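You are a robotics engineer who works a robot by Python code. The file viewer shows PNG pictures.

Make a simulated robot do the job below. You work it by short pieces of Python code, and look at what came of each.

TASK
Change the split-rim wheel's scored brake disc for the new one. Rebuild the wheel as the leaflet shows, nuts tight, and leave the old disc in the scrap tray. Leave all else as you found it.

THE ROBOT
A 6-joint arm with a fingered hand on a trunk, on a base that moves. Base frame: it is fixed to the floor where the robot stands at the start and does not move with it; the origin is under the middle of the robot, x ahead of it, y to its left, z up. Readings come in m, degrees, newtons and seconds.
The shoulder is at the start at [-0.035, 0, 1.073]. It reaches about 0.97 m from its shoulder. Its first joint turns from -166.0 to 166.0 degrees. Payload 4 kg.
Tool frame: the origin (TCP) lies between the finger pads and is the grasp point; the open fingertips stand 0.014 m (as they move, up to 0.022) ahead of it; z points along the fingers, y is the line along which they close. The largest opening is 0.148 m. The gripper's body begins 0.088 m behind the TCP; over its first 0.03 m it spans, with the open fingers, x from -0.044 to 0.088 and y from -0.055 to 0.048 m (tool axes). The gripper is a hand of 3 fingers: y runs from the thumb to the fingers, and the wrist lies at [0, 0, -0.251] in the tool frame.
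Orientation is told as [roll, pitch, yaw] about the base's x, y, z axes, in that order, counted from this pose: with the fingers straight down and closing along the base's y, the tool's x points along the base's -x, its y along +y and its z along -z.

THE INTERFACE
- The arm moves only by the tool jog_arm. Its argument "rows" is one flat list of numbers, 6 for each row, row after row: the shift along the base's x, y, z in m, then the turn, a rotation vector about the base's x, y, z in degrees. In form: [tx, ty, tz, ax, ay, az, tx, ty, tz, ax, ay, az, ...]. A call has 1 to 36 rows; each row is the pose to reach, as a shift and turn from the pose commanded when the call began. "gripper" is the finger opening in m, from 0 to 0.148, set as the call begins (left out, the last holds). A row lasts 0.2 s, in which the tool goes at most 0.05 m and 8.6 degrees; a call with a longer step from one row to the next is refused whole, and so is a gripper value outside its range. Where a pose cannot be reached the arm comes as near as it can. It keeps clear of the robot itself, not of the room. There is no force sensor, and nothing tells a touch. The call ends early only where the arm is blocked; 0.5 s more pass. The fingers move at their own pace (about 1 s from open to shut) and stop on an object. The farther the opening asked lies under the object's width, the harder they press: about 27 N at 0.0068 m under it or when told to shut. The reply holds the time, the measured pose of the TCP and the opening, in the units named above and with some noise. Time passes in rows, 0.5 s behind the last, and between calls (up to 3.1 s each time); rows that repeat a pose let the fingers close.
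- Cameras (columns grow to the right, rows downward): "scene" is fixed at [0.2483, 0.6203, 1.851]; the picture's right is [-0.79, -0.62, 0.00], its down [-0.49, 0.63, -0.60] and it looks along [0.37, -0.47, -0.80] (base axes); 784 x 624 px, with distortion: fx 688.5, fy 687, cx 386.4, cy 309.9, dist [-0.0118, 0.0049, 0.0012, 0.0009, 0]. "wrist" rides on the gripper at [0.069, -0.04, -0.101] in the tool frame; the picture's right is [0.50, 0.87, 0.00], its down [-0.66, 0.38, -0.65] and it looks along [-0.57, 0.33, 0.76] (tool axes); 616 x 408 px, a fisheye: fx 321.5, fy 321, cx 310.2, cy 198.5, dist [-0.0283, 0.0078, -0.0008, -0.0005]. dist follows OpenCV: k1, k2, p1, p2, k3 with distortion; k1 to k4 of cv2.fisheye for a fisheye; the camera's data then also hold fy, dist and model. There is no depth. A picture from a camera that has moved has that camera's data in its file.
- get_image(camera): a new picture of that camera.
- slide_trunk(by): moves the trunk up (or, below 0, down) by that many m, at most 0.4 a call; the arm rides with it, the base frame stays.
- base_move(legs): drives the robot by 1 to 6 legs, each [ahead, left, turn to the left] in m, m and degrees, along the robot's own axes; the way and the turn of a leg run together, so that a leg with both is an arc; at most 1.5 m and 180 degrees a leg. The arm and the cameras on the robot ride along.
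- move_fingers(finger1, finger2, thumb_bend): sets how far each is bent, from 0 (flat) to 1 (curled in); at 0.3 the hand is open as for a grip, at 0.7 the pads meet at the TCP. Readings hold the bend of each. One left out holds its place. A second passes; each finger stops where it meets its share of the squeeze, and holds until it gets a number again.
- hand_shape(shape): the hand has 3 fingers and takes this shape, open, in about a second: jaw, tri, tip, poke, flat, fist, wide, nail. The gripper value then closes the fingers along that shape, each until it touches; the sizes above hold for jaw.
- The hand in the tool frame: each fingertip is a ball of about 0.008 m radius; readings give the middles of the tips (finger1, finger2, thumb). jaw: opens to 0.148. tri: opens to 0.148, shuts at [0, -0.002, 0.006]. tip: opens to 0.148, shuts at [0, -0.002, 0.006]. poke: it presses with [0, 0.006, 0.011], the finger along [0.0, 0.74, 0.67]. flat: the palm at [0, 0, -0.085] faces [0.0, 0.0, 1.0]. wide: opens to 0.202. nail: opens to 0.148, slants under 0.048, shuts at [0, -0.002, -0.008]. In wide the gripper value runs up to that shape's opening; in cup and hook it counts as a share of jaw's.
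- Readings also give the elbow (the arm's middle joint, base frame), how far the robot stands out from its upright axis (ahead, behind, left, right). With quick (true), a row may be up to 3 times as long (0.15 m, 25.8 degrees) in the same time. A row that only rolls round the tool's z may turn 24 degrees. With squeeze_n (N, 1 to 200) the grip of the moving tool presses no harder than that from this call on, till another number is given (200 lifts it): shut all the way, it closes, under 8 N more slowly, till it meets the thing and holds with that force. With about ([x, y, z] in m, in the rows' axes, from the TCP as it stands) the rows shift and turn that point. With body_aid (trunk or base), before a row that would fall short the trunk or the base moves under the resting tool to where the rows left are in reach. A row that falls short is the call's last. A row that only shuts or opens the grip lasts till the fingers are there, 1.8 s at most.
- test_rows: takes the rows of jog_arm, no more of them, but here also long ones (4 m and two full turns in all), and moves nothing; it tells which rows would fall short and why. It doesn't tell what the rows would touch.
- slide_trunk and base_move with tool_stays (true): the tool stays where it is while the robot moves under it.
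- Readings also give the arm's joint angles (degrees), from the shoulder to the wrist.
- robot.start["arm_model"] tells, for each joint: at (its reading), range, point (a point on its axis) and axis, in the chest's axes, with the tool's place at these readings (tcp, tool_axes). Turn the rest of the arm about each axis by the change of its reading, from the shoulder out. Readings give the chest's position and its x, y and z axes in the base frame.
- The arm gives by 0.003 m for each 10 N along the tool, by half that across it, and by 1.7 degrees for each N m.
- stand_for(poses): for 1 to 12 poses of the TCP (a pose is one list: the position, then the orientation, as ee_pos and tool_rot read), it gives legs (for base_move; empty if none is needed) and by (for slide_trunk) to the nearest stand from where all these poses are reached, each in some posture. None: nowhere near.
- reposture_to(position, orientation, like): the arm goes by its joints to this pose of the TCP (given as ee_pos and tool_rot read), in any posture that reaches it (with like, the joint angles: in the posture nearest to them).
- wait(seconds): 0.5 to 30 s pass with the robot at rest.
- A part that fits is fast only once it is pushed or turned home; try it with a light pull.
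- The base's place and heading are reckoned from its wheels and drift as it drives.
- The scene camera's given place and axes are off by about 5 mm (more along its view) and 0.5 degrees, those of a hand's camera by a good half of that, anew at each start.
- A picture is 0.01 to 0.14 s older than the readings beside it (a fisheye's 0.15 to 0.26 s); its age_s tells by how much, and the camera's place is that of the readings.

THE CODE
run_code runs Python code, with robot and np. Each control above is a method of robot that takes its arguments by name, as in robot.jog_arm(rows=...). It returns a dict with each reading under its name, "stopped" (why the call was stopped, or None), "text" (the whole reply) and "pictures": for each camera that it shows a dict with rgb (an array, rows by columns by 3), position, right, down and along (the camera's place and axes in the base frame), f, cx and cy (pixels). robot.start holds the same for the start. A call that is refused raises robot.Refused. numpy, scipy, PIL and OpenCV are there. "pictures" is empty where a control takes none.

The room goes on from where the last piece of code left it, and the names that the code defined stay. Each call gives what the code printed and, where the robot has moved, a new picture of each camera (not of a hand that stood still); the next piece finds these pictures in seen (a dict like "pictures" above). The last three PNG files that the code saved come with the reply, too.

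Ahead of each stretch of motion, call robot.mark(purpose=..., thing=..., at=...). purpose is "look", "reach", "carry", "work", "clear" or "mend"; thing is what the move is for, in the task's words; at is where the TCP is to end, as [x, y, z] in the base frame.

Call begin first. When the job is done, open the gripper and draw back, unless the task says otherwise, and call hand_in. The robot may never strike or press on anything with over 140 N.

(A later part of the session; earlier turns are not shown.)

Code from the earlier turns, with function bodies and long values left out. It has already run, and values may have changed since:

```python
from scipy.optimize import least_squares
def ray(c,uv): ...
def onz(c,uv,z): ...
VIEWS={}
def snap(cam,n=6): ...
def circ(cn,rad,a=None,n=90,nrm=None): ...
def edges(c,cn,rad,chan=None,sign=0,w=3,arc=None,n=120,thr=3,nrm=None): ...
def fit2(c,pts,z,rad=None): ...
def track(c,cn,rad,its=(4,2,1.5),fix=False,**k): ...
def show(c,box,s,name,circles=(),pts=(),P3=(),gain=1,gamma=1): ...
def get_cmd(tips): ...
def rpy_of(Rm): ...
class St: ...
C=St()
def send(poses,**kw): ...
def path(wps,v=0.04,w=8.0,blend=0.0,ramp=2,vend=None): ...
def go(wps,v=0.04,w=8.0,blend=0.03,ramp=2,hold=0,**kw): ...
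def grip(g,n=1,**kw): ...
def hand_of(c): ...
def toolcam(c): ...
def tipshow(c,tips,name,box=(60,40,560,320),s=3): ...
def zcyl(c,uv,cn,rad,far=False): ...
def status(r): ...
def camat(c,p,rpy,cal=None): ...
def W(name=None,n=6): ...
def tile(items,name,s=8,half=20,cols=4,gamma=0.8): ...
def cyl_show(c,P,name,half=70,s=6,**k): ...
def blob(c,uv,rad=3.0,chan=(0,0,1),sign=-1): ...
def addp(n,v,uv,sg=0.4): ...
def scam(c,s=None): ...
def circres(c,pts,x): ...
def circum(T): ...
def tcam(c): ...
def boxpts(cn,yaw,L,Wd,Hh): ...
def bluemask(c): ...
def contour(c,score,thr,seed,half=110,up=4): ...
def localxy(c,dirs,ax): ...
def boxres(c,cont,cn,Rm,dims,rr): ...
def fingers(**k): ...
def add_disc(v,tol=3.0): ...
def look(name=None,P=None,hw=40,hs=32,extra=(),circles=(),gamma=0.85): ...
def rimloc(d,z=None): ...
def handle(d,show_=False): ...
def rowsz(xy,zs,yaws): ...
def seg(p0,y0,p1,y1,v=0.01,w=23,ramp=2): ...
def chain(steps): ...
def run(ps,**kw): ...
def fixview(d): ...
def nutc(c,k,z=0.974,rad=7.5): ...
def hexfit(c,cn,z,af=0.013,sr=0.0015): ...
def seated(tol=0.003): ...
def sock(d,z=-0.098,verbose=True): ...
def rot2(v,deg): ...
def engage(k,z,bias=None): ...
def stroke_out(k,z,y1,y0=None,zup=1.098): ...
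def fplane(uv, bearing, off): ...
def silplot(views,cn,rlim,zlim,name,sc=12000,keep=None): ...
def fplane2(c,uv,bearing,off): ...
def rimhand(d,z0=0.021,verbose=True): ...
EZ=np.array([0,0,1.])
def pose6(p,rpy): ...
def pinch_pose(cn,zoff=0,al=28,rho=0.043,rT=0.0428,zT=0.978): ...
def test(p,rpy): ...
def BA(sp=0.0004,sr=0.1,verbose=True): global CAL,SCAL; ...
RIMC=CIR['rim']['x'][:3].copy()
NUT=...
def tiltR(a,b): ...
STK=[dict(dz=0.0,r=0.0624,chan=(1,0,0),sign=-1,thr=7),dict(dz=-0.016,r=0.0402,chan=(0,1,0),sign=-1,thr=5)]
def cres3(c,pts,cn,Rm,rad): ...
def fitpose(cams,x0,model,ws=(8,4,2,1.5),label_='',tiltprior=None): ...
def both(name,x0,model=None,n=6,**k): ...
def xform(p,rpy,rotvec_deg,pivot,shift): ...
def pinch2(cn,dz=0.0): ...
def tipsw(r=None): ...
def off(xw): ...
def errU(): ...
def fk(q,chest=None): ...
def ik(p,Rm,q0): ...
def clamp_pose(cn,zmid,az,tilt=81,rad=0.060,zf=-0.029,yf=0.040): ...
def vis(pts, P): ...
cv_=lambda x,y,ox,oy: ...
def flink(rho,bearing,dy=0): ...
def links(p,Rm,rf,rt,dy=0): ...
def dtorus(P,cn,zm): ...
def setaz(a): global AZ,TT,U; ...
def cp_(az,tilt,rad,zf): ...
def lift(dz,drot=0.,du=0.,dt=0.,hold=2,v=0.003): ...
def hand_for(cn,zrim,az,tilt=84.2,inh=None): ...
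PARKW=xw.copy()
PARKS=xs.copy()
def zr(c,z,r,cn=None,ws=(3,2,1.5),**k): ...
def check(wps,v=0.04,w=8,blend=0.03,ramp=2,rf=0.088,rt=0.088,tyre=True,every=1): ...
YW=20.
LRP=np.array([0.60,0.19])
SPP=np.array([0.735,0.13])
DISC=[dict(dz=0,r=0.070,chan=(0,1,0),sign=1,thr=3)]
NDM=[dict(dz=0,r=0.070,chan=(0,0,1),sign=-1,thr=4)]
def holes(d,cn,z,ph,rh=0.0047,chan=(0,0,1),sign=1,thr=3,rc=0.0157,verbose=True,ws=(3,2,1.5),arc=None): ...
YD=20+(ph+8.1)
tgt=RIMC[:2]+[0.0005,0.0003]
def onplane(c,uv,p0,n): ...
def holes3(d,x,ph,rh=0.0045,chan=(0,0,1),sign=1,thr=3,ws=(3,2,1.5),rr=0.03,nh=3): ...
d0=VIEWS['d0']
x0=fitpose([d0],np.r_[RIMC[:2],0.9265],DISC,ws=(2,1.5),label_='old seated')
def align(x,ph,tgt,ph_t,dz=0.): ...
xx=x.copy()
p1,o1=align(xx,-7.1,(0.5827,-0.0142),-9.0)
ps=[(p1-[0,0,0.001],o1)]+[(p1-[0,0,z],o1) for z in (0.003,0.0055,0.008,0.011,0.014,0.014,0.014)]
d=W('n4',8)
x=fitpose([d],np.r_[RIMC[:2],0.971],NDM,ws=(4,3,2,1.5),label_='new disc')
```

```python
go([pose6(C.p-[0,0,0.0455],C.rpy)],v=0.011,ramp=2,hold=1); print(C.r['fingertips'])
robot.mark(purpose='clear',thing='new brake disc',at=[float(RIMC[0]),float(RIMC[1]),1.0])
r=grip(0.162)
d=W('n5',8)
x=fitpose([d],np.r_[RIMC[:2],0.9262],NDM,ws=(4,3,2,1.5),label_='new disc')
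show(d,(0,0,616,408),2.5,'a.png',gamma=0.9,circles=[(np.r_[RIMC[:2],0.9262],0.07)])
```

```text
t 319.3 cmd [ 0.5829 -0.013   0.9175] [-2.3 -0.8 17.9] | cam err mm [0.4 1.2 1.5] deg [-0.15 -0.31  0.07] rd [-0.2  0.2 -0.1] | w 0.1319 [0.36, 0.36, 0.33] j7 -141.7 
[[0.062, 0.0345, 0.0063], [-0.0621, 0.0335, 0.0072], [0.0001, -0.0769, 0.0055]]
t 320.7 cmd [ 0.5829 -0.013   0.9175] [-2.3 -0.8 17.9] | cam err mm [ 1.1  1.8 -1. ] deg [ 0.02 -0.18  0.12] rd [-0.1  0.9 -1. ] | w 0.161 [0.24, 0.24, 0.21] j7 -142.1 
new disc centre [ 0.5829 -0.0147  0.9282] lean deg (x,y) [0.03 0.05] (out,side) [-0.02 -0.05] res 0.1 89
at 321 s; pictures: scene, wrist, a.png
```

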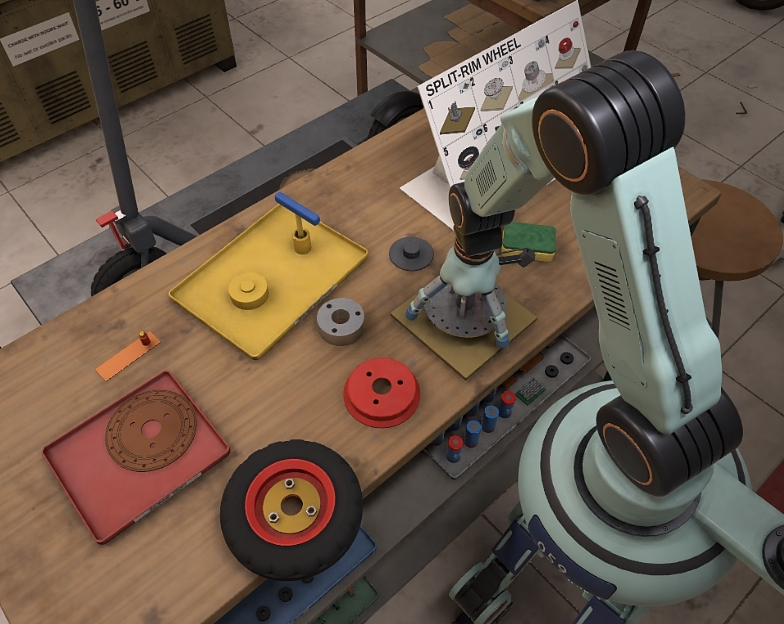

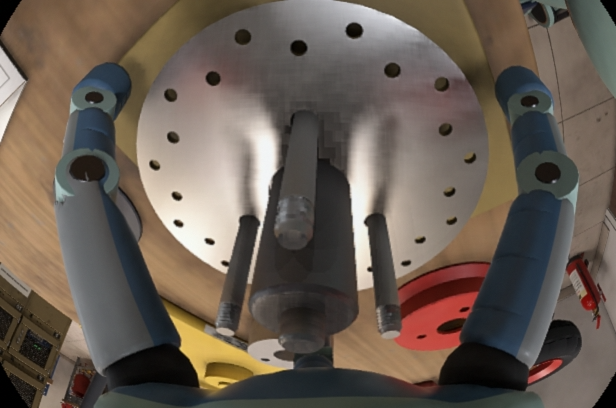

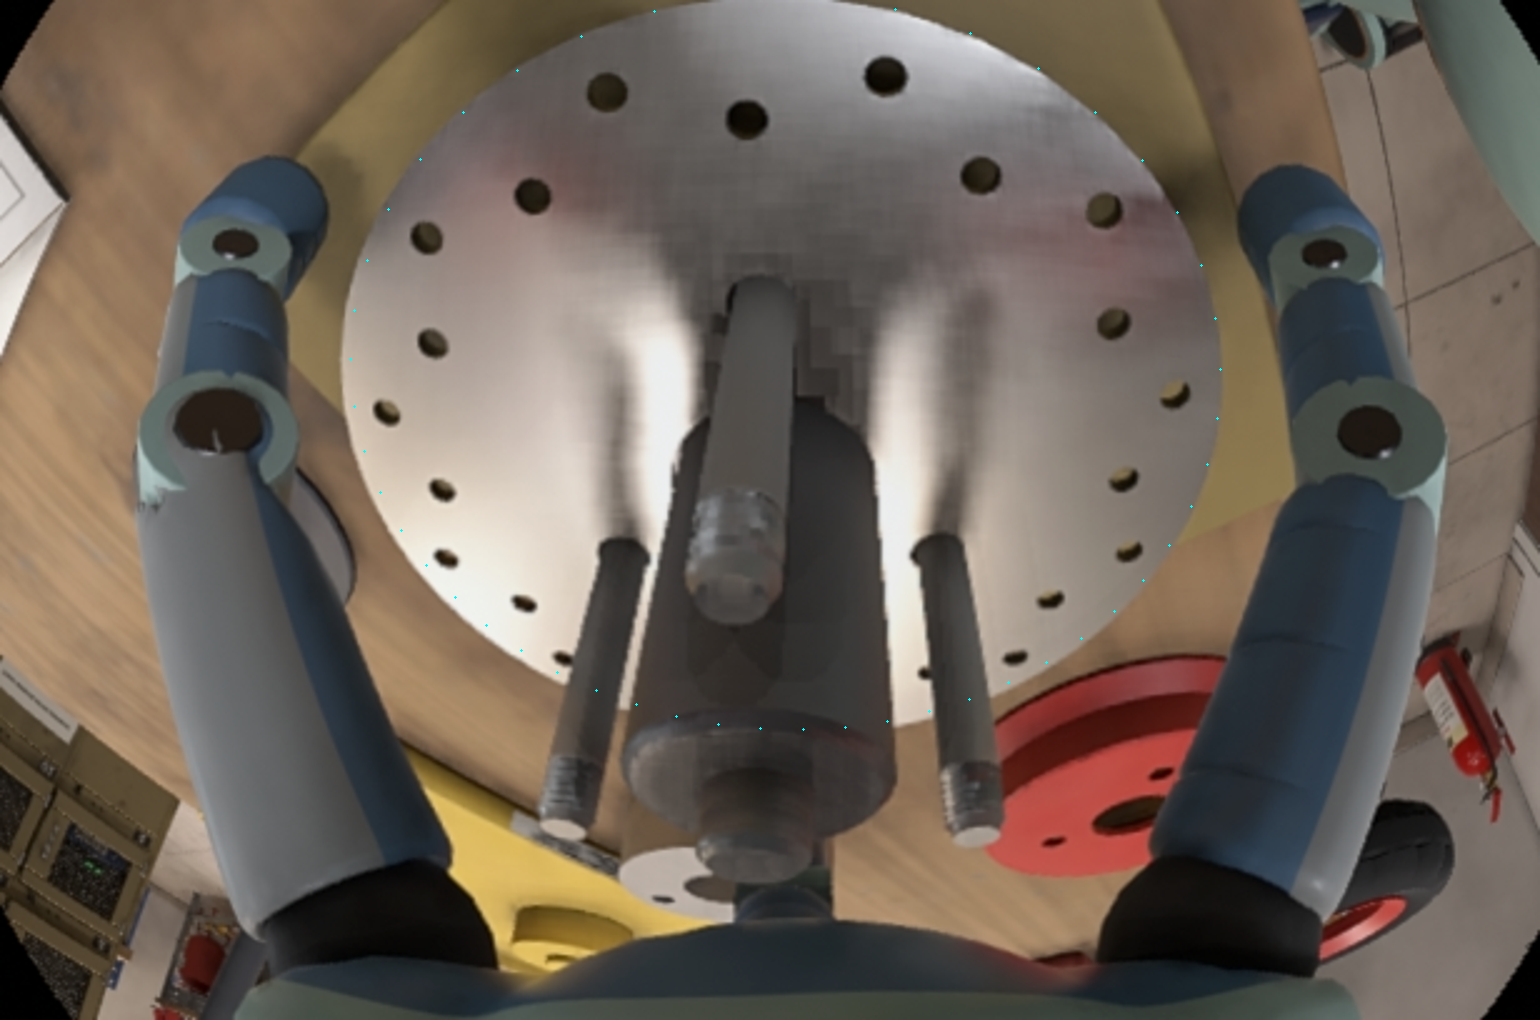

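```python
SP2=np.array([0.7362,0.1304])
robot.mark(purpose='reach',thing='spacer',at=[0.7362,0.1304,0.905])
ps=path([(*RIMC[:2],0.985,YW),(0.68,0.08,0.985,YW),(*SP2,0.96,YW),(*SP2,0.905,YW)],v=0.035,blend=0.025,ramp=3)
k=[i for i,(p,o) in enumerate(ps) if np.linalg.norm(p[:2]-RIMC[:2])>0.075][0]; print(k,len(ps),ps[k])
send(ps[:k+1]); send(ps[k+1:],gripper=0.104)
s=scam(snap('scene',6))
r=grip(0.0); print(r['fingertips'])
robot.mark(purpose='carry',thing='spacer',at=[float(RIMC[0]),float(RIMC[1]),0.953])
go([(*SP2,0.925,YW)],v=0.01,ramp=1,hold=1)
d=W('s5',8); d['S']=s
SPM=[dict(dz=0,r=0.040,chan=(0,0,1),sign=-1,thr=4)]
x=fitpose([d],np.r_[SP2,0.930],SPM,ws=(4,3,2,1.5),label_='spacer'); print('in hand',((x[:3]-C.p)*1e3).round(2)); P=holes3(d,x,-9)
xr=fitpose([VIEWS['s2']],np.r_[RIMC[:2],0.967],SPM,ws=(4,3,2,1.5),label_='ref'); xr=fitpose([VIEWS['s3']],np.r_[SPP,0.909],SPM,ws=(4,3,2,1.5),label_='ref3')
zr(s,0.927,0.07,chan=(0,0,1),sign=-1)
show(s,(410,250,520,360),9,'b.png',gamma=0.8,circles=[(np.r_[RIMC[:2],0.927],0.0698)])
```

```text
5 12 (array([0.6564, 0.0572, 0.985 ]), array([ 0.,  0., 20.]))
t 322.4 cmd [0.6564 0.0572 0.985 ] [ 0.  0. 20.] | cam err mm [ 2.7  2.5 -0.5] deg [-0.27  0.27  0.09] rd [ 0.7 -0.2  2.2] | w 0.161 [0.24, 0.24, 0.21] j7 -128.5 
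t 324.0 cmd [0.7362 0.1304 0.905 ] [ 0.  0. 20.] | cam err mm [-0.1  3.3  1.2] deg [-0.05  0.11 -0.02] rd [-1.3  0.9  0.8] | w 0.1029 [0.43, 0.43, 0.42] j7 -119.1 
t 325.7 cmd [0.7362 0.1304 0.905 ] [ 0.  0. 20.] | cam err mm [ 1.4  0.7 -0.6] deg [ 0.02  0.06 -0.05] rd [-0.9  0.  -0.2] | w 0.0738 [0.51, 0.5, 0.49] j7 -119.1 
[[0.0376, 0.021, 0.0064], [-0.0387, 0.0226, 0.006], [-0.0002, -0.0461, 0.0062]]
t 326.5 cmd [0.7362 0.1304 0.925 ] [ 0.  0. 20.] | cam err mm [ 1.5  1.7 -0.1] deg [-0.08  0.05 -0.03] rd [-0.4  0.2 -0.3] | w 0.0733 [0.51, 0.5, 0.49] j7 -118.7 
spacer centre [0.7372 0.1294 0.9317] lean deg (x,y) [-0.1  0.1] (out,side) [ 0.11 -0.08] res 0.08 119
in hand [ 1.01 -0.97  6.7 ]
phase [-8.71 -8.52 -8.52] r [29.96 29.97 29.99] res [0.11 0.07 0.04] mean off mm [-0.01 -0.04]
ref centre [ 0.5828 -0.0148  0.9678] lean deg (x,y) [0.06 0.2 ] (out,side) [-0.02 -0.21] res 0.09 111
ref3 centre [0.7359 0.1293 0.9099] lean deg (x,y) [0.05 0.19] (out,side) [-0.01 -0.19] res 0.11 118
z 0.9263 r 0.0709 res 0.50 n 112
at 327 s; pictures: scene, wrist, b.png
```

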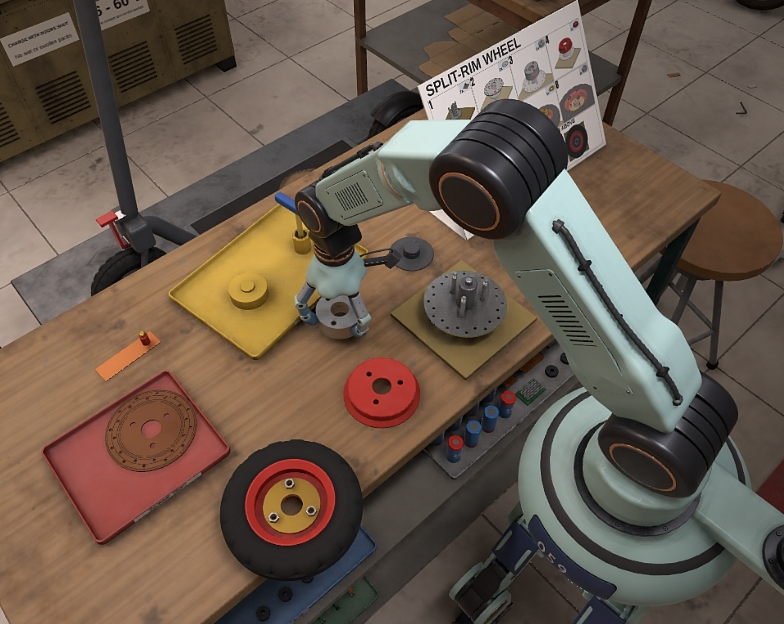

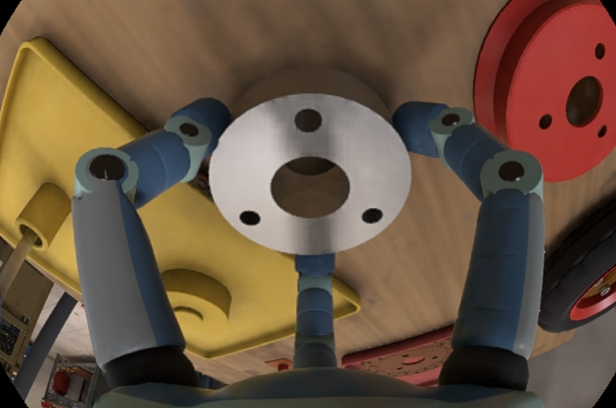

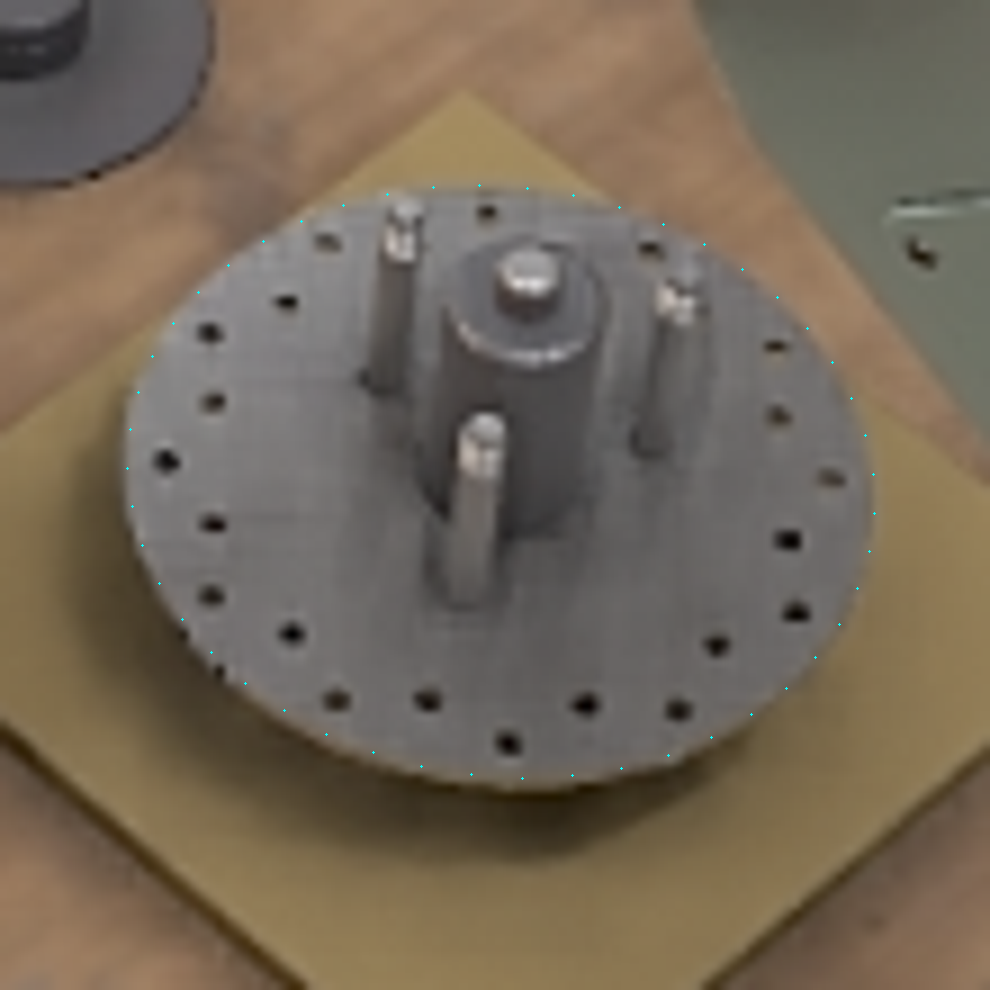

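```python
tg=np.array([0.5826,-0.0144])-(x[:2]-C.p[:2]); y_=YW-0.45
go([(*SP2,0.99,YW),(0.62,0.02,1.035,y_),(*tg,1.03,y_),(*tg,1.008,y_)],v=0.03,blend=0.02,ramp=3)
send([(np.r_[tg,z],np.array([0,0,y_])) for z in (1.005,1.002,0.999,0.996,0.992,0.988,0.988,0.988)]); print(C.r['fingertips'])
d=W('s6',8); d['S']=s=scam(snap('scene',6))
x=fitpose([d],np.r_[RIMC[:2],0.9947],SPM,ws=(4,3,2,1.5),label_='spacer'); print('in hand',((x[:3]-C.p)*1e3).round(2))
show(d,(190,50,430,290),4,'a.png',gamma=0.9); show(s,(410,230,520,340),9,'b.png',gamma=0.8)
```

```text
t 329.5 cmd [ 0.5816 -0.0134  1.008 ] [ 0.   0.  19.6] | cam err mm [-0.   1.7  1.2] deg [ 0.15 -0.07  0.08] rd [-1.3  0.1 -0.6] | w 0.0733 [0.52, 0.5, 0.49] j7 -141.4 
t 331.2 cmd [ 0.5816 -0.0134  0.988 ] [ 0.   0.  19.6] | cam err mm [ 1.2  1.  -0.5] deg [ 0.11 -0.02  0.  ] rd [-1.4 -0.4  0.5] | w 0.0733 [0.52, 0.5, 0.49] j7 -141.9 
[[0.037, 0.0213, 0.0057], [-0.0387, 0.0226, 0.006], [-0.0002, -0.0461, 0.0062]]
spacer centre [ 0.5829 -0.0148  0.9947] lean deg (x,y) [0.09 0.  ] (out,side) [-0.09 -0.02] res 0.1 118
in hand [ 1.35 -1.34  6.74]
at 331 s; pictures: scene, wrist, a.png, b.png
```

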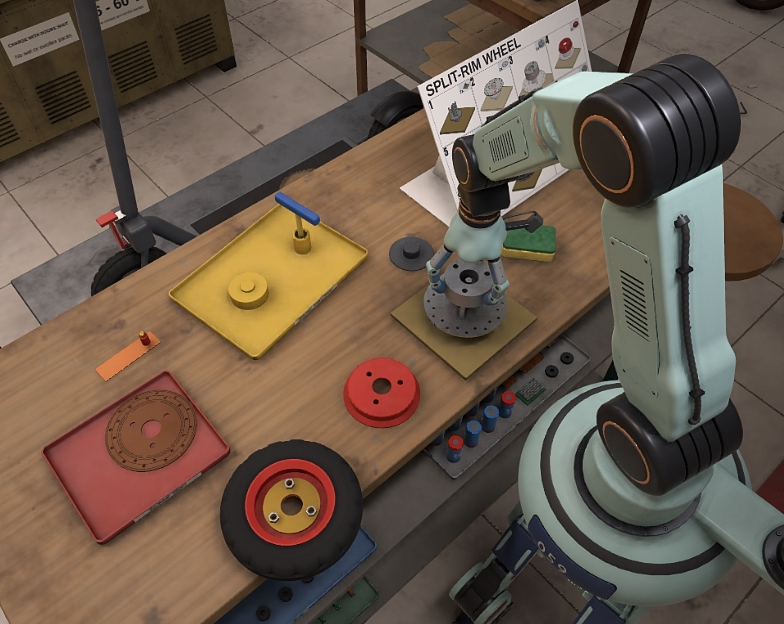

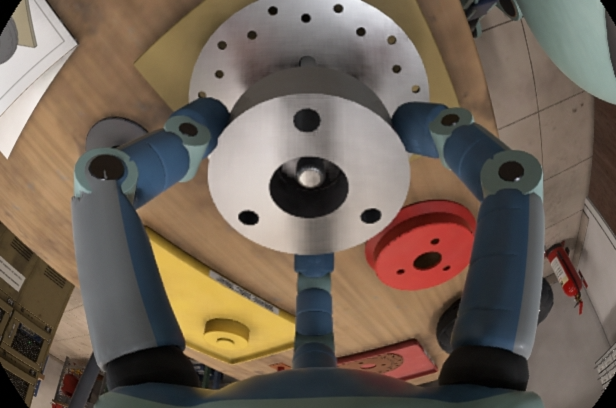

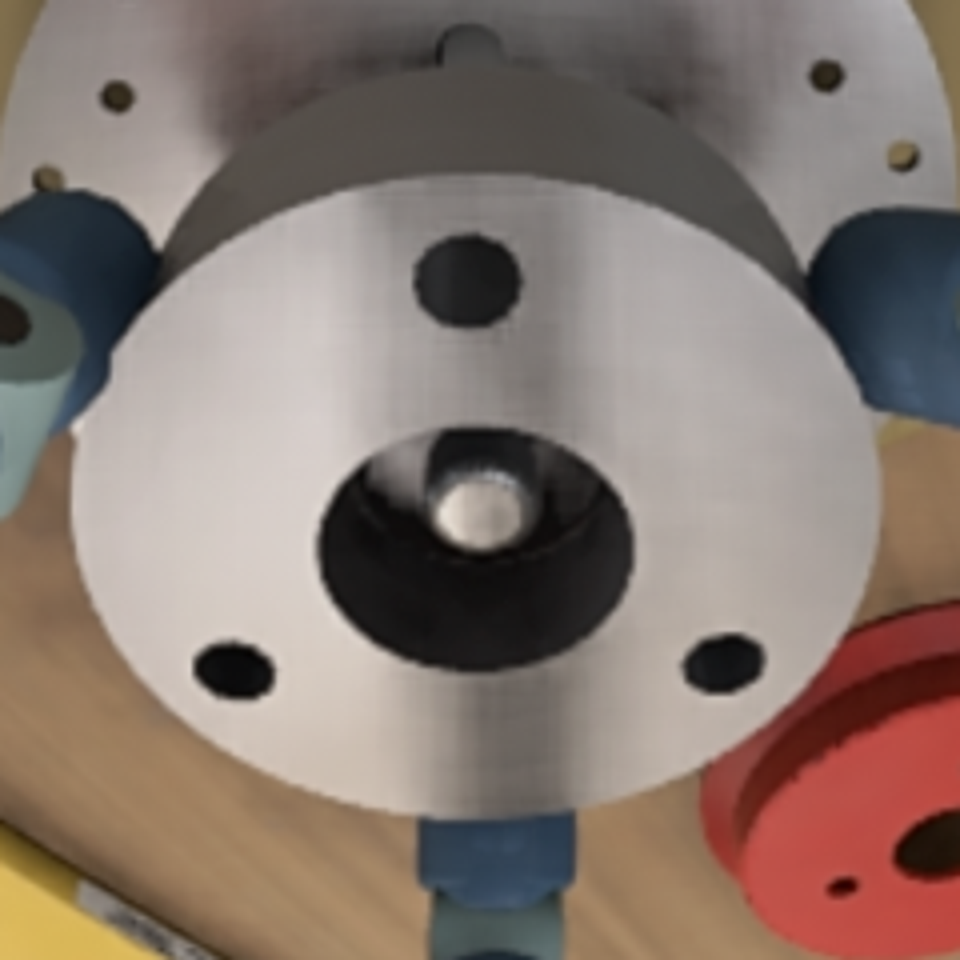

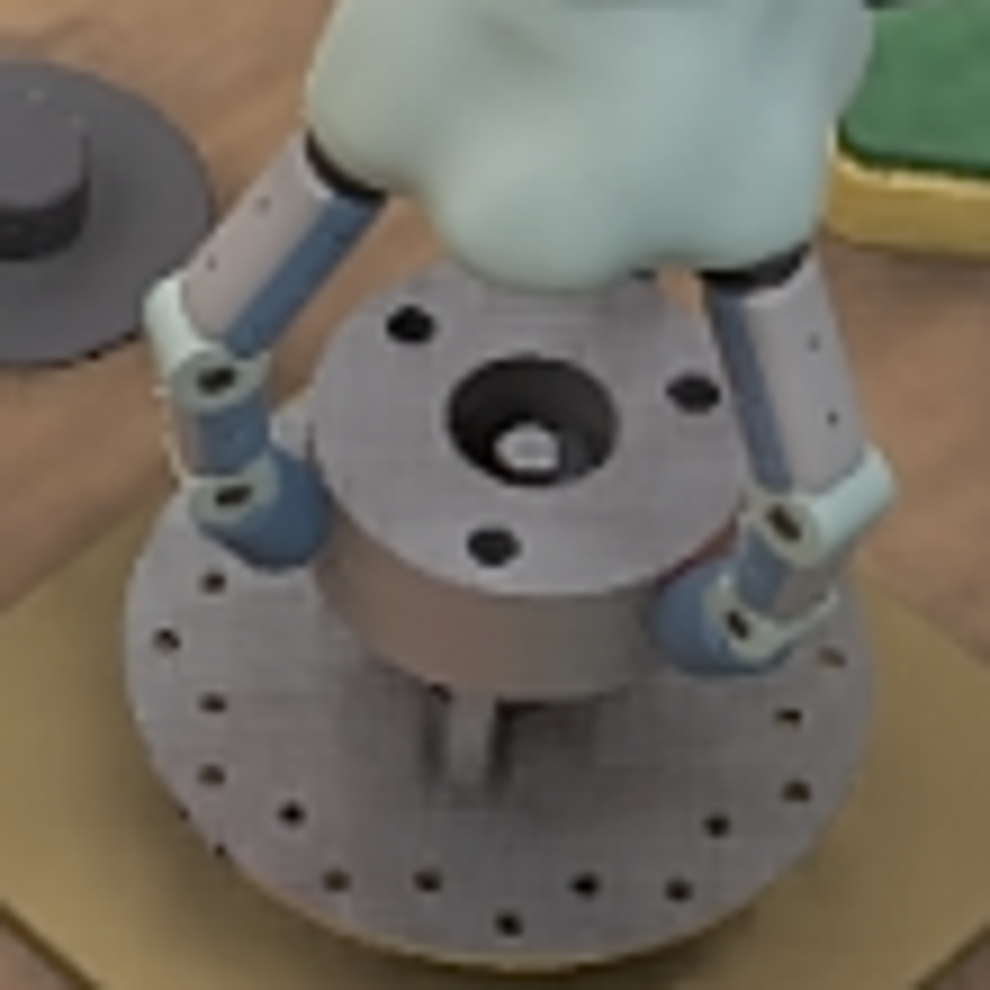

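```python
tg2=tg+[0.0003,-0.0003]
go([(*tg2,0.9505,y_)],v=0.011,ramp=2,hold=1,blend=0)
robot.mark(purpose='clear',thing='spacer',at=[float(RIMC[0]),float(RIMC[1]),1.0])
r=grip(0.132)
d=W('s7',6); x=fitpose([d],np.r_[RIMC[:2],0.9575],SPM,ws=(4,3,2,1.5),label_='spacer')
assert x[2]<0.961
LRM=[dict(dz=0,r=0.054,chan=(1,-0.5,0),sign=-1,thr=3)]
for k,cn,z in (('l2',RIMC[:2],0.970),('l3',LRP,0.9055),('l4',LRP,0.903)): xl=fitpose([VIEWS[k]],np.r_[cn,z],LRM,ws=(4,3,2,1.5),label_=k)
Pl=holes3(VIEWS['l4'],xl,-9,chan=(1,0,0))
LP2=xl[:2]+Pl[:,:2].mean(0)+[-0.0002,0.0006]; print(LP2)
robot.mark(purpose='reach',thing='lower rim',at=[float(LP2[0]),float(LP2[1]),0.9035])
go([(*tg2,1.012,YW),(0.595,0.13,1.0,YW),(*LP2,0.96,YW),(*LP2,0.9035,YW)],v=0.035,blend=0.025,ramp=3)
r=grip(0.0); print(r['fingertips'])
robot.mark(purpose='carry',thing='lower rim',at=[float(RIMC[0]),float(RIMC[1]),0.96])
go([(*LP2,0.9235,YW)],v=0.01,ramp=1,hold=1)
d=W('l5',8); d['S']=s=scam(snap('scene',6))
x=fitpose([d],np.r_[LP2,0.923],LRM,ws=(4,3,2,1.5),label_='rim'); print('in hand',((x[:3]-C.p)*1e3).round(2)); P=holes3(d,x,-9,chan=(1,0,0))
zr(s,0.957,0.040,chan=(0,0,1),sign=-1)
show(s,(410,250,520,360),9,'b.png',gamma=0.8,circles=[(np.r_[RIMC[:2],0.9573],0.040)])
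```

```text
t 332.5 cmd [ 0.5819 -0.0137  0.9505] [ 0.   0.  19.6] | cam err mm [ 0.9  1.1 -0.2] deg [ 0.1   0.06 -0.02] rd [-2.3  0.3 -0.9] | w 0.0733 [0.52, 0.5, 0.49] j7 -143.2 
t 334.1 cmd [ 0.5819 -0.0137  0.9505] [ 0.   0.  19.6] | cam err mm [ 1.   1.  -0.7] deg [ 0.05  0.02 -0.04] rd [-0.5  0.4 -0.3] | w 0.1317 [0.34, 0.34, 0.34] j7 -143.3 
spacer centre [ 0.5826 -0.0143  0.9577] lean deg (x,y) [-0.22 -0.06] (out,side) [0.2 0.1] res 0.11 83
l2 centre [ 0.5821 -0.0154  0.9699] lean deg (x,y) [-0.29 -0.15] (out,side) [0.26 0.21] res 0.24 103
l3 centre [0.5998 0.1888 0.9052] lean deg (x,y) [-0.24 -0.39] (out,side) [0.16 0.42] res 0.17 110
l4 centre [0.6005 0.19   0.9031] lean deg (x,y) [0.34 0.25] (out,side) [-0.29 -0.31] res 0.13 108
phase [-9.14 -8.94 -8.87] r [30.38 30.34 30.53] res [0.06 0.04 0.07] mean off mm [-0.02 -0.09]
[0.6003 0.1906]
t 336.9 cmd [0.6003 0.1906 0.9035] [ 0.  0. 20.] | cam err mm [ 1.3  1.5 -1.3] deg [0.17 0.09 0.18] rd [ 0.9  0.  -0.3] | w 0.1317 [0.34, 0.34, 0.34] j7 -115.9 
t 338.8 cmd [0.6003 0.1906 0.9035] [ 0.  0. 20.] | cam err mm [ 1.5  1.7 -0.9] deg [ 0.23 -0.01  0.13] rd [1.1 0.2 0.1] | w 0.0985 [0.44, 0.44, 0.42] j7 -116.1 
[[0.0479, 0.0273, 0.0065], [-0.0481, 0.0279, 0.0061], [-0.0004, -0.0631, 0.0063]]
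t 339.6 cmd [0.6003 0.1906 0.9235] [ 0.  0. 20.] | cam err mm [1.9 1.5 1.1] deg [ 0.1  -0.15  0.09] rd [-0.2 -1.   0.7] | w 0.0984 [0.44, 0.44, 0.42] j7 -114.5 
rim centre [0.6021 0.187  0.9241] lean deg (x,y) [-0.05  0.22] (out,side) [ 0.09 -0.21] res 0.16 111
in hand [ 1.84 -3.57  0.59]
phase [-8.83 -8.29 -8.27] r [30.37 30.25 30.46] res [0.06 0.06 0.09] mean off mm [-0.01 -0.16]
z 0.9569 r 0.0400 res 0.29 n 114
at 340 s; pictures: scene, wrist, b.png
```

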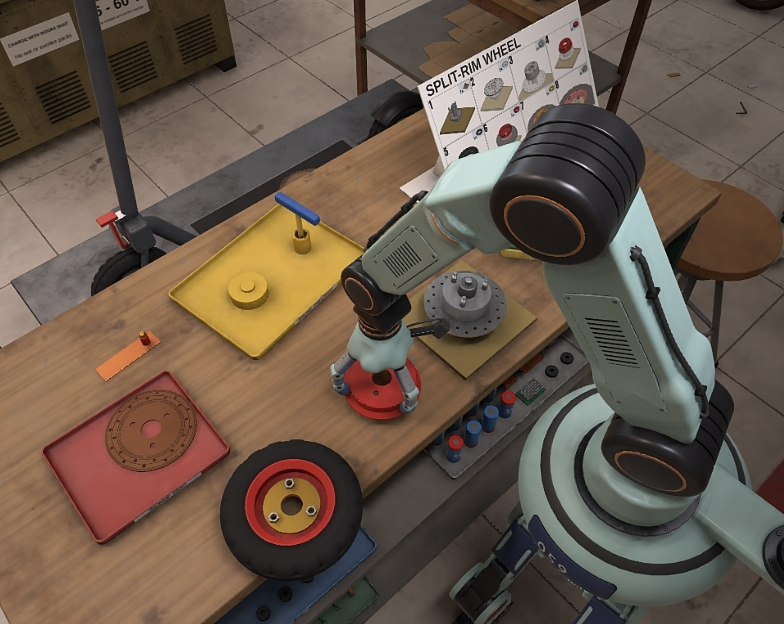

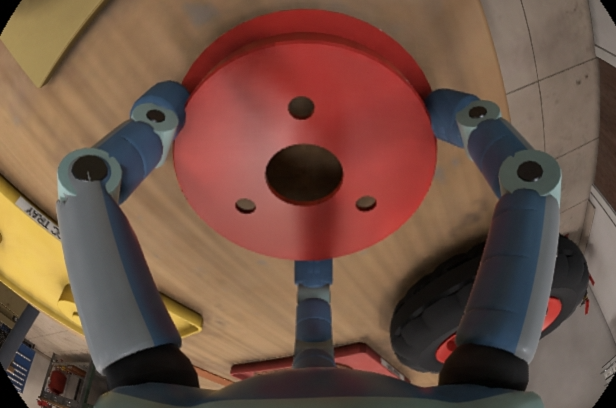

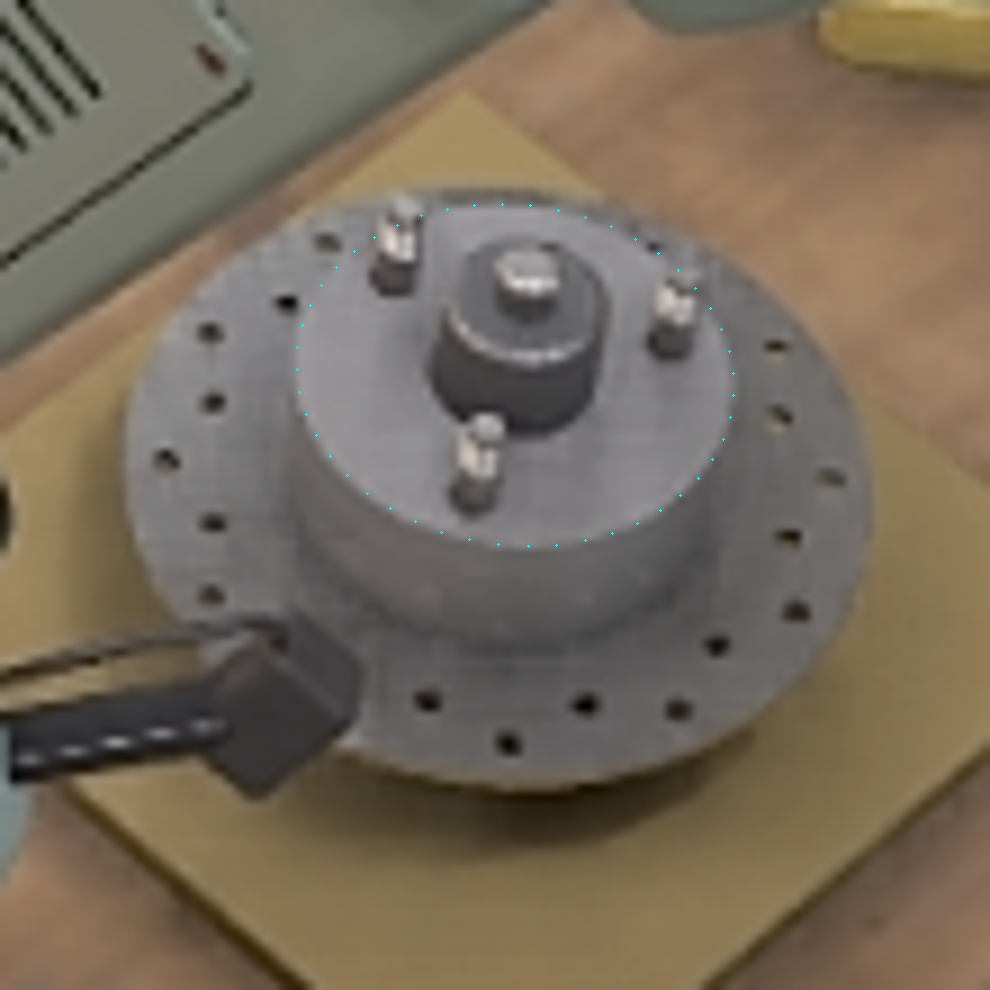

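```python
def holepose(d,x,ph,chan,rh=0.0045,rc=0.0155,sign=1,thr=3):
    """pose from the three stud holes and the bore, with the known hole circle for scale"""
    y=np.r_[x[:5],ph].astype(float)
    def cs(y):
        Rm=tiltR(*y[3:5]); return Rm,[(y[:3]+Rm@(0.03*np.array([np.cos(np.radians(y[5]+120*k)),np.sin(np.radians(y[5]+120*k)),0])),rh) for k in range(3)]
    for w in (3,2,1.5):
        Rm,L=cs(y); E=[edges(d,h,r_,w=w,chan=chan,sign=sign,thr=thr,n=40,nrm=Rm) for h,r_ in L]
        def f(v):
            yy=np.r_[v[:3],y[3:5],v[3]]; Rm,L=cs(yy); return np.concatenate([np.linalg.norm(onplane(d,e,h,Rm[:,2])-h,axis=1)-r_ for (h,r_),e in zip(L,E)])*1e3
        q=least_squares(f,np.r_[y[:3],y[5]],loss='cauchy',f_scale=0.1,x_scale=[1e-3]*3+[1]); y[:3]=q.x[:3]; y[5]=q.x[3]
    print('holes: centre',y[:3].round(4),'phase',y[5].round(2),'res',np.median(abs(q.fun)).round(2),'in hand',((y[:3]-d['cmd'][0])*1e3).round(2)); return y
y3=holepose(VIEWS['l3'],np.r_[0.5998,0.1888,0.9052,0,0],-9,(1,0,0)); y5=holepose(VIEWS['l5'],np.r_[x[:3],0,0],-8.5,(1,0,0)); y6=holepose(VIEWS['s6'],np.r_[0.5829,-0.0148,0.9947,0,0],-9,(0,0,1))
TGT=np.array([0.5827,-0.0146])
tg=TGT-(y5[:2]-C.p[:2]); y_=YW+(-9.05-y5[5])
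go([(*LP2,0.99,YW),(0.585,0.03,1.04,y_),(*tg,1.035,y_),(*tg,0.983,y_)],v=0.03,blend=0.02,ramp=3,hold=3); print(C.r['fingertips'])
d=W('l6',8); x=fitpose([d],np.r_[RIMC[:2],0.984],LRM,ws=(4,3,2,1.5),label_='rim'); y=holepose(d,np.r_[x[:3],0,0],-9,(1,0,0))
show(d,(210,60,420,240),7,'a.png',gamma=0.9,P3=[np.r_[RIMC[:2],0.9863]]+[np.r_[NUT[k],0.9777] for k in 'ABC'])
```

```text
holes: centre [0.6   0.189 0.906] phase -9.07 res 0.06 in hand [-0.01 -0.96  0.04]
holes: centre [0.6015 0.1862 0.9252] phase -8.42 res 0.05 in hand [ 1.26 -4.37  1.72]
holes: centre [ 0.583  -0.0148  0.9947] phase -9.15 res 0.06 in hand [ 1.39 -1.36  6.7 ]
t 342.9 cmd [ 0.5814 -0.0102  0.983 ] [ 0.   0.  19.4] | cam err mm [1.5 1.2 0. ] deg [0.08 0.03 0.22] rd [-0.2 -0.5 -0.2] | w 0.0984 [0.44, 0.44, 0.42] j7 -141.7 
[[0.0479, 0.0273, 0.0065], [-0.0481, 0.0279, 0.0061], [-0.0004, -0.0631, 0.0063]]
rim centre [ 0.5827 -0.0146  0.9837] lean deg (x,y) [-0.38 -0.46] (out,side) [0.29 0.52] res 0.25 108
holes: centre [ 0.5829 -0.0145  0.9845] phase -9.18 res 0.07 in hand [ 1.45 -4.27  1.53]
at 343 s; pictures: scene, wrist, a.png
```

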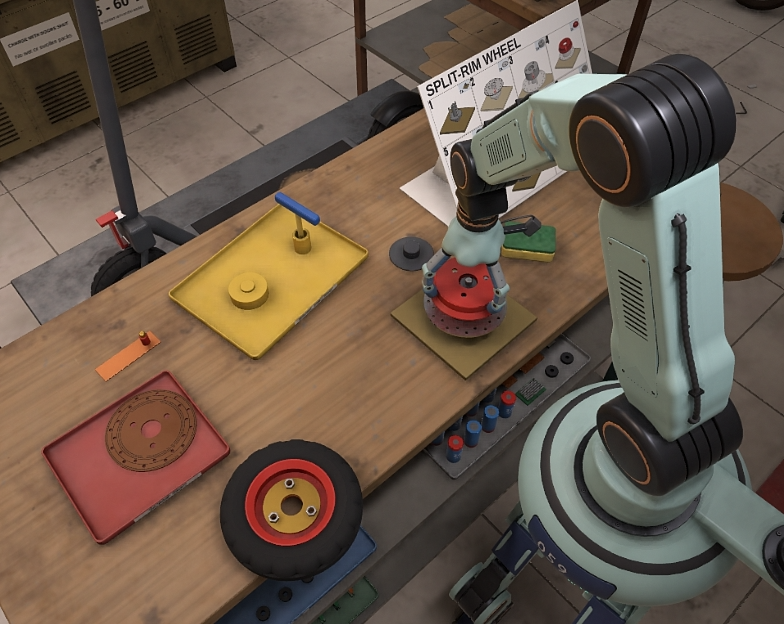

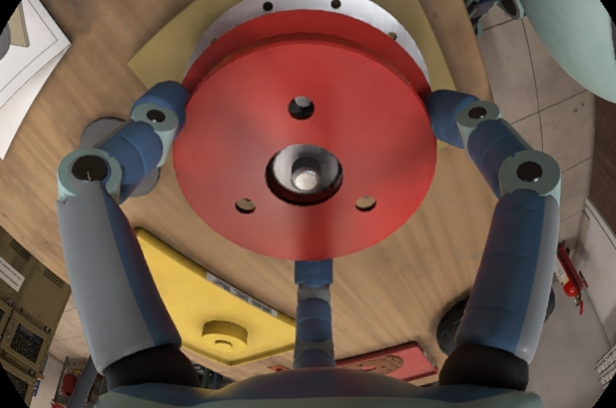

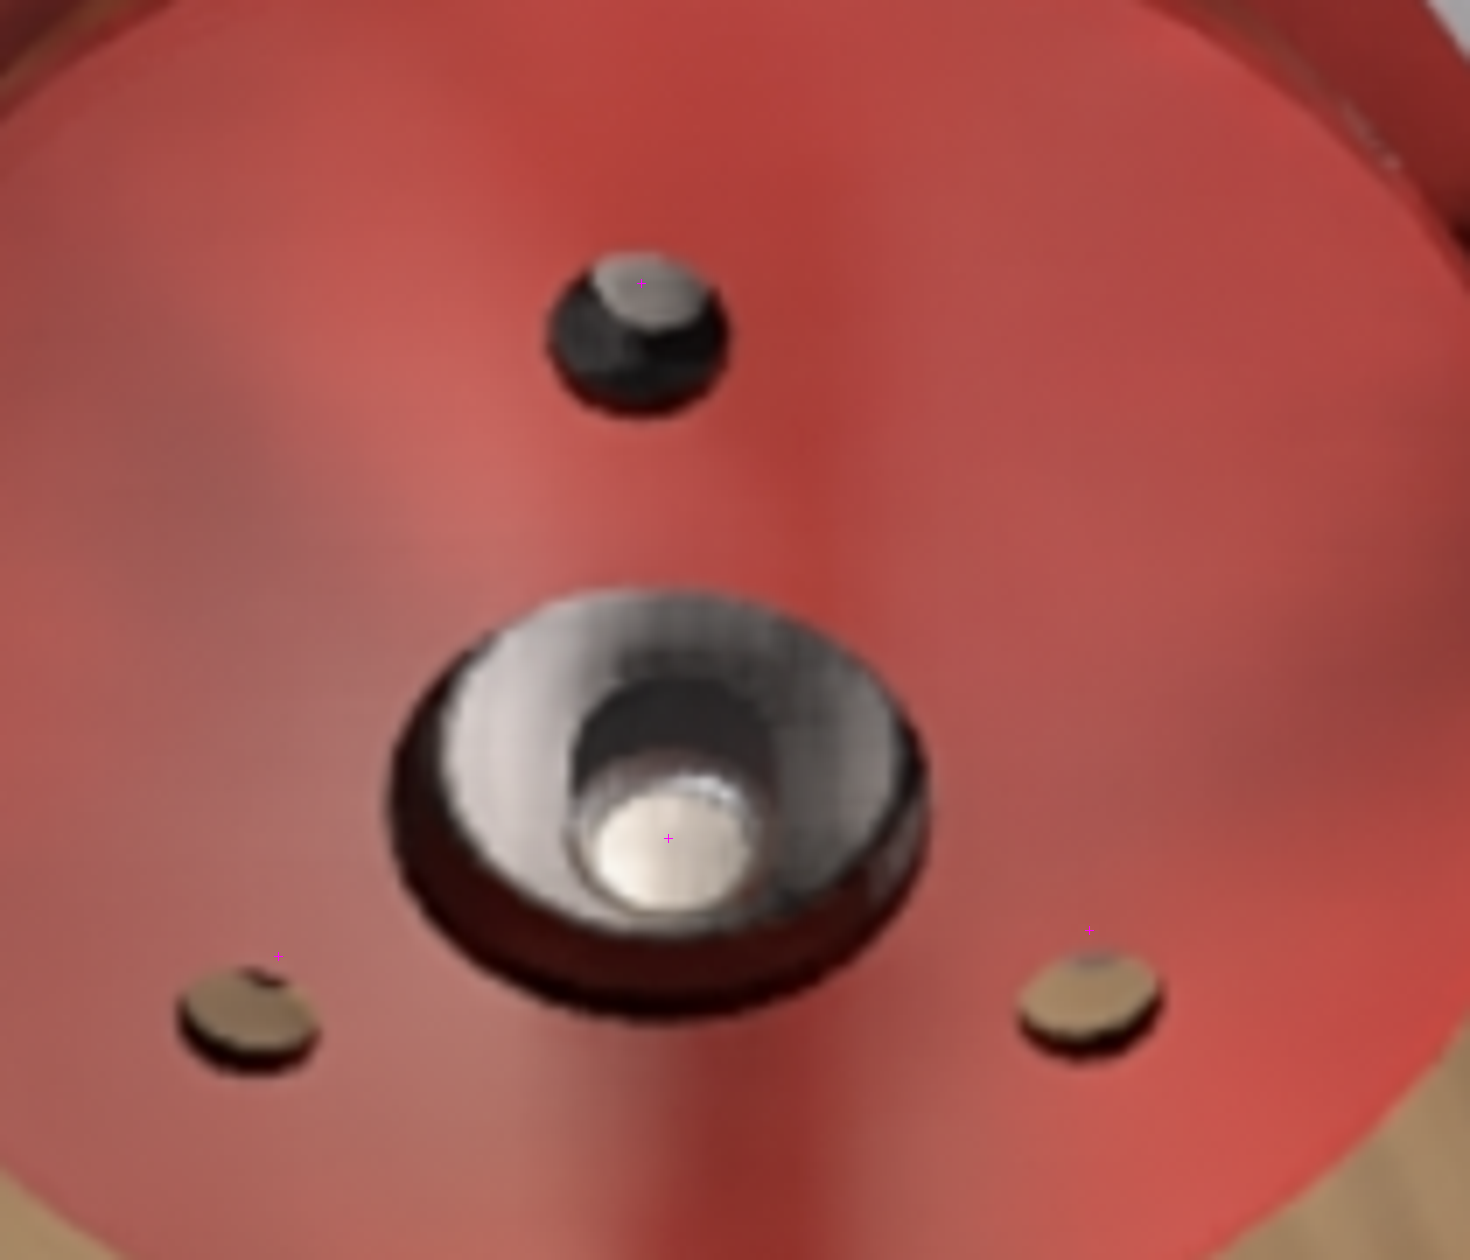

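```python
tg2=tg+[-0.0003,0.0002]
send([(np.r_[tg2,z],np.array([0,0,y_])) for z in (0.981,0.978,0.975,0.972,0.967,0.962,0.9585,0.9585,0.9585)]); print(C.r['fingertips'])
d=W('l7',8); x=fitpose([d],np.r_[RIMC[:2],0.960],LRM,ws=(4,3,2,1.5),label_='rim'); print(((x[:3]-C.p)*1e3).round(2))
show(d,(130,0,490,300),3,'a.png',gamma=0.9,P3=[np.r_[RIMC[:2],0.9863]]+[np.r_[NUT[k],0.9777] for k in 'ABC'])
s=scam(snap('scene',8)); xs=fitpose([s],PARKS[:3],STK,label_='parked stack'); print(PARKS[:3],PARKW[:3]); show(s,(235,445,350,560),9,'b.png',gamma=0.8)
```

```text
t 344.8 cmd [ 0.5811 -0.01    0.9585] [ 0.   0.  19.4] | cam err mm [ 1.  -0.1 -0.6] deg [ 0.11 -0.02  0.2 ] rd [ 0.3 -0.5  0.7] | w 0.0984 [0.44, 0.44, 0.42] j7 -142.7 
[[0.0483, 0.0287, 0.0068], [-0.0481, 0.0279, 0.0061], [-0.0004, -0.0631, 0.0063]]
rim centre [ 0.5822 -0.0145  0.9597] lean deg (x,y) [-0.32 -0.09] (out,side) [0.29 0.15] res 0.17 105
[ 1.05 -4.5   1.25]
parked stack centre [0.5783 0.4232 0.9279] lean deg (x,y) [ 0.27 -0.01] (out,side) [-0.26 -0.04] res 0.07 240
[0.5782 0.4232 0.9281] [0.5757 0.4217 0.9279]
at 345 s; pictures: scene, wrist, a.png, b.png
```

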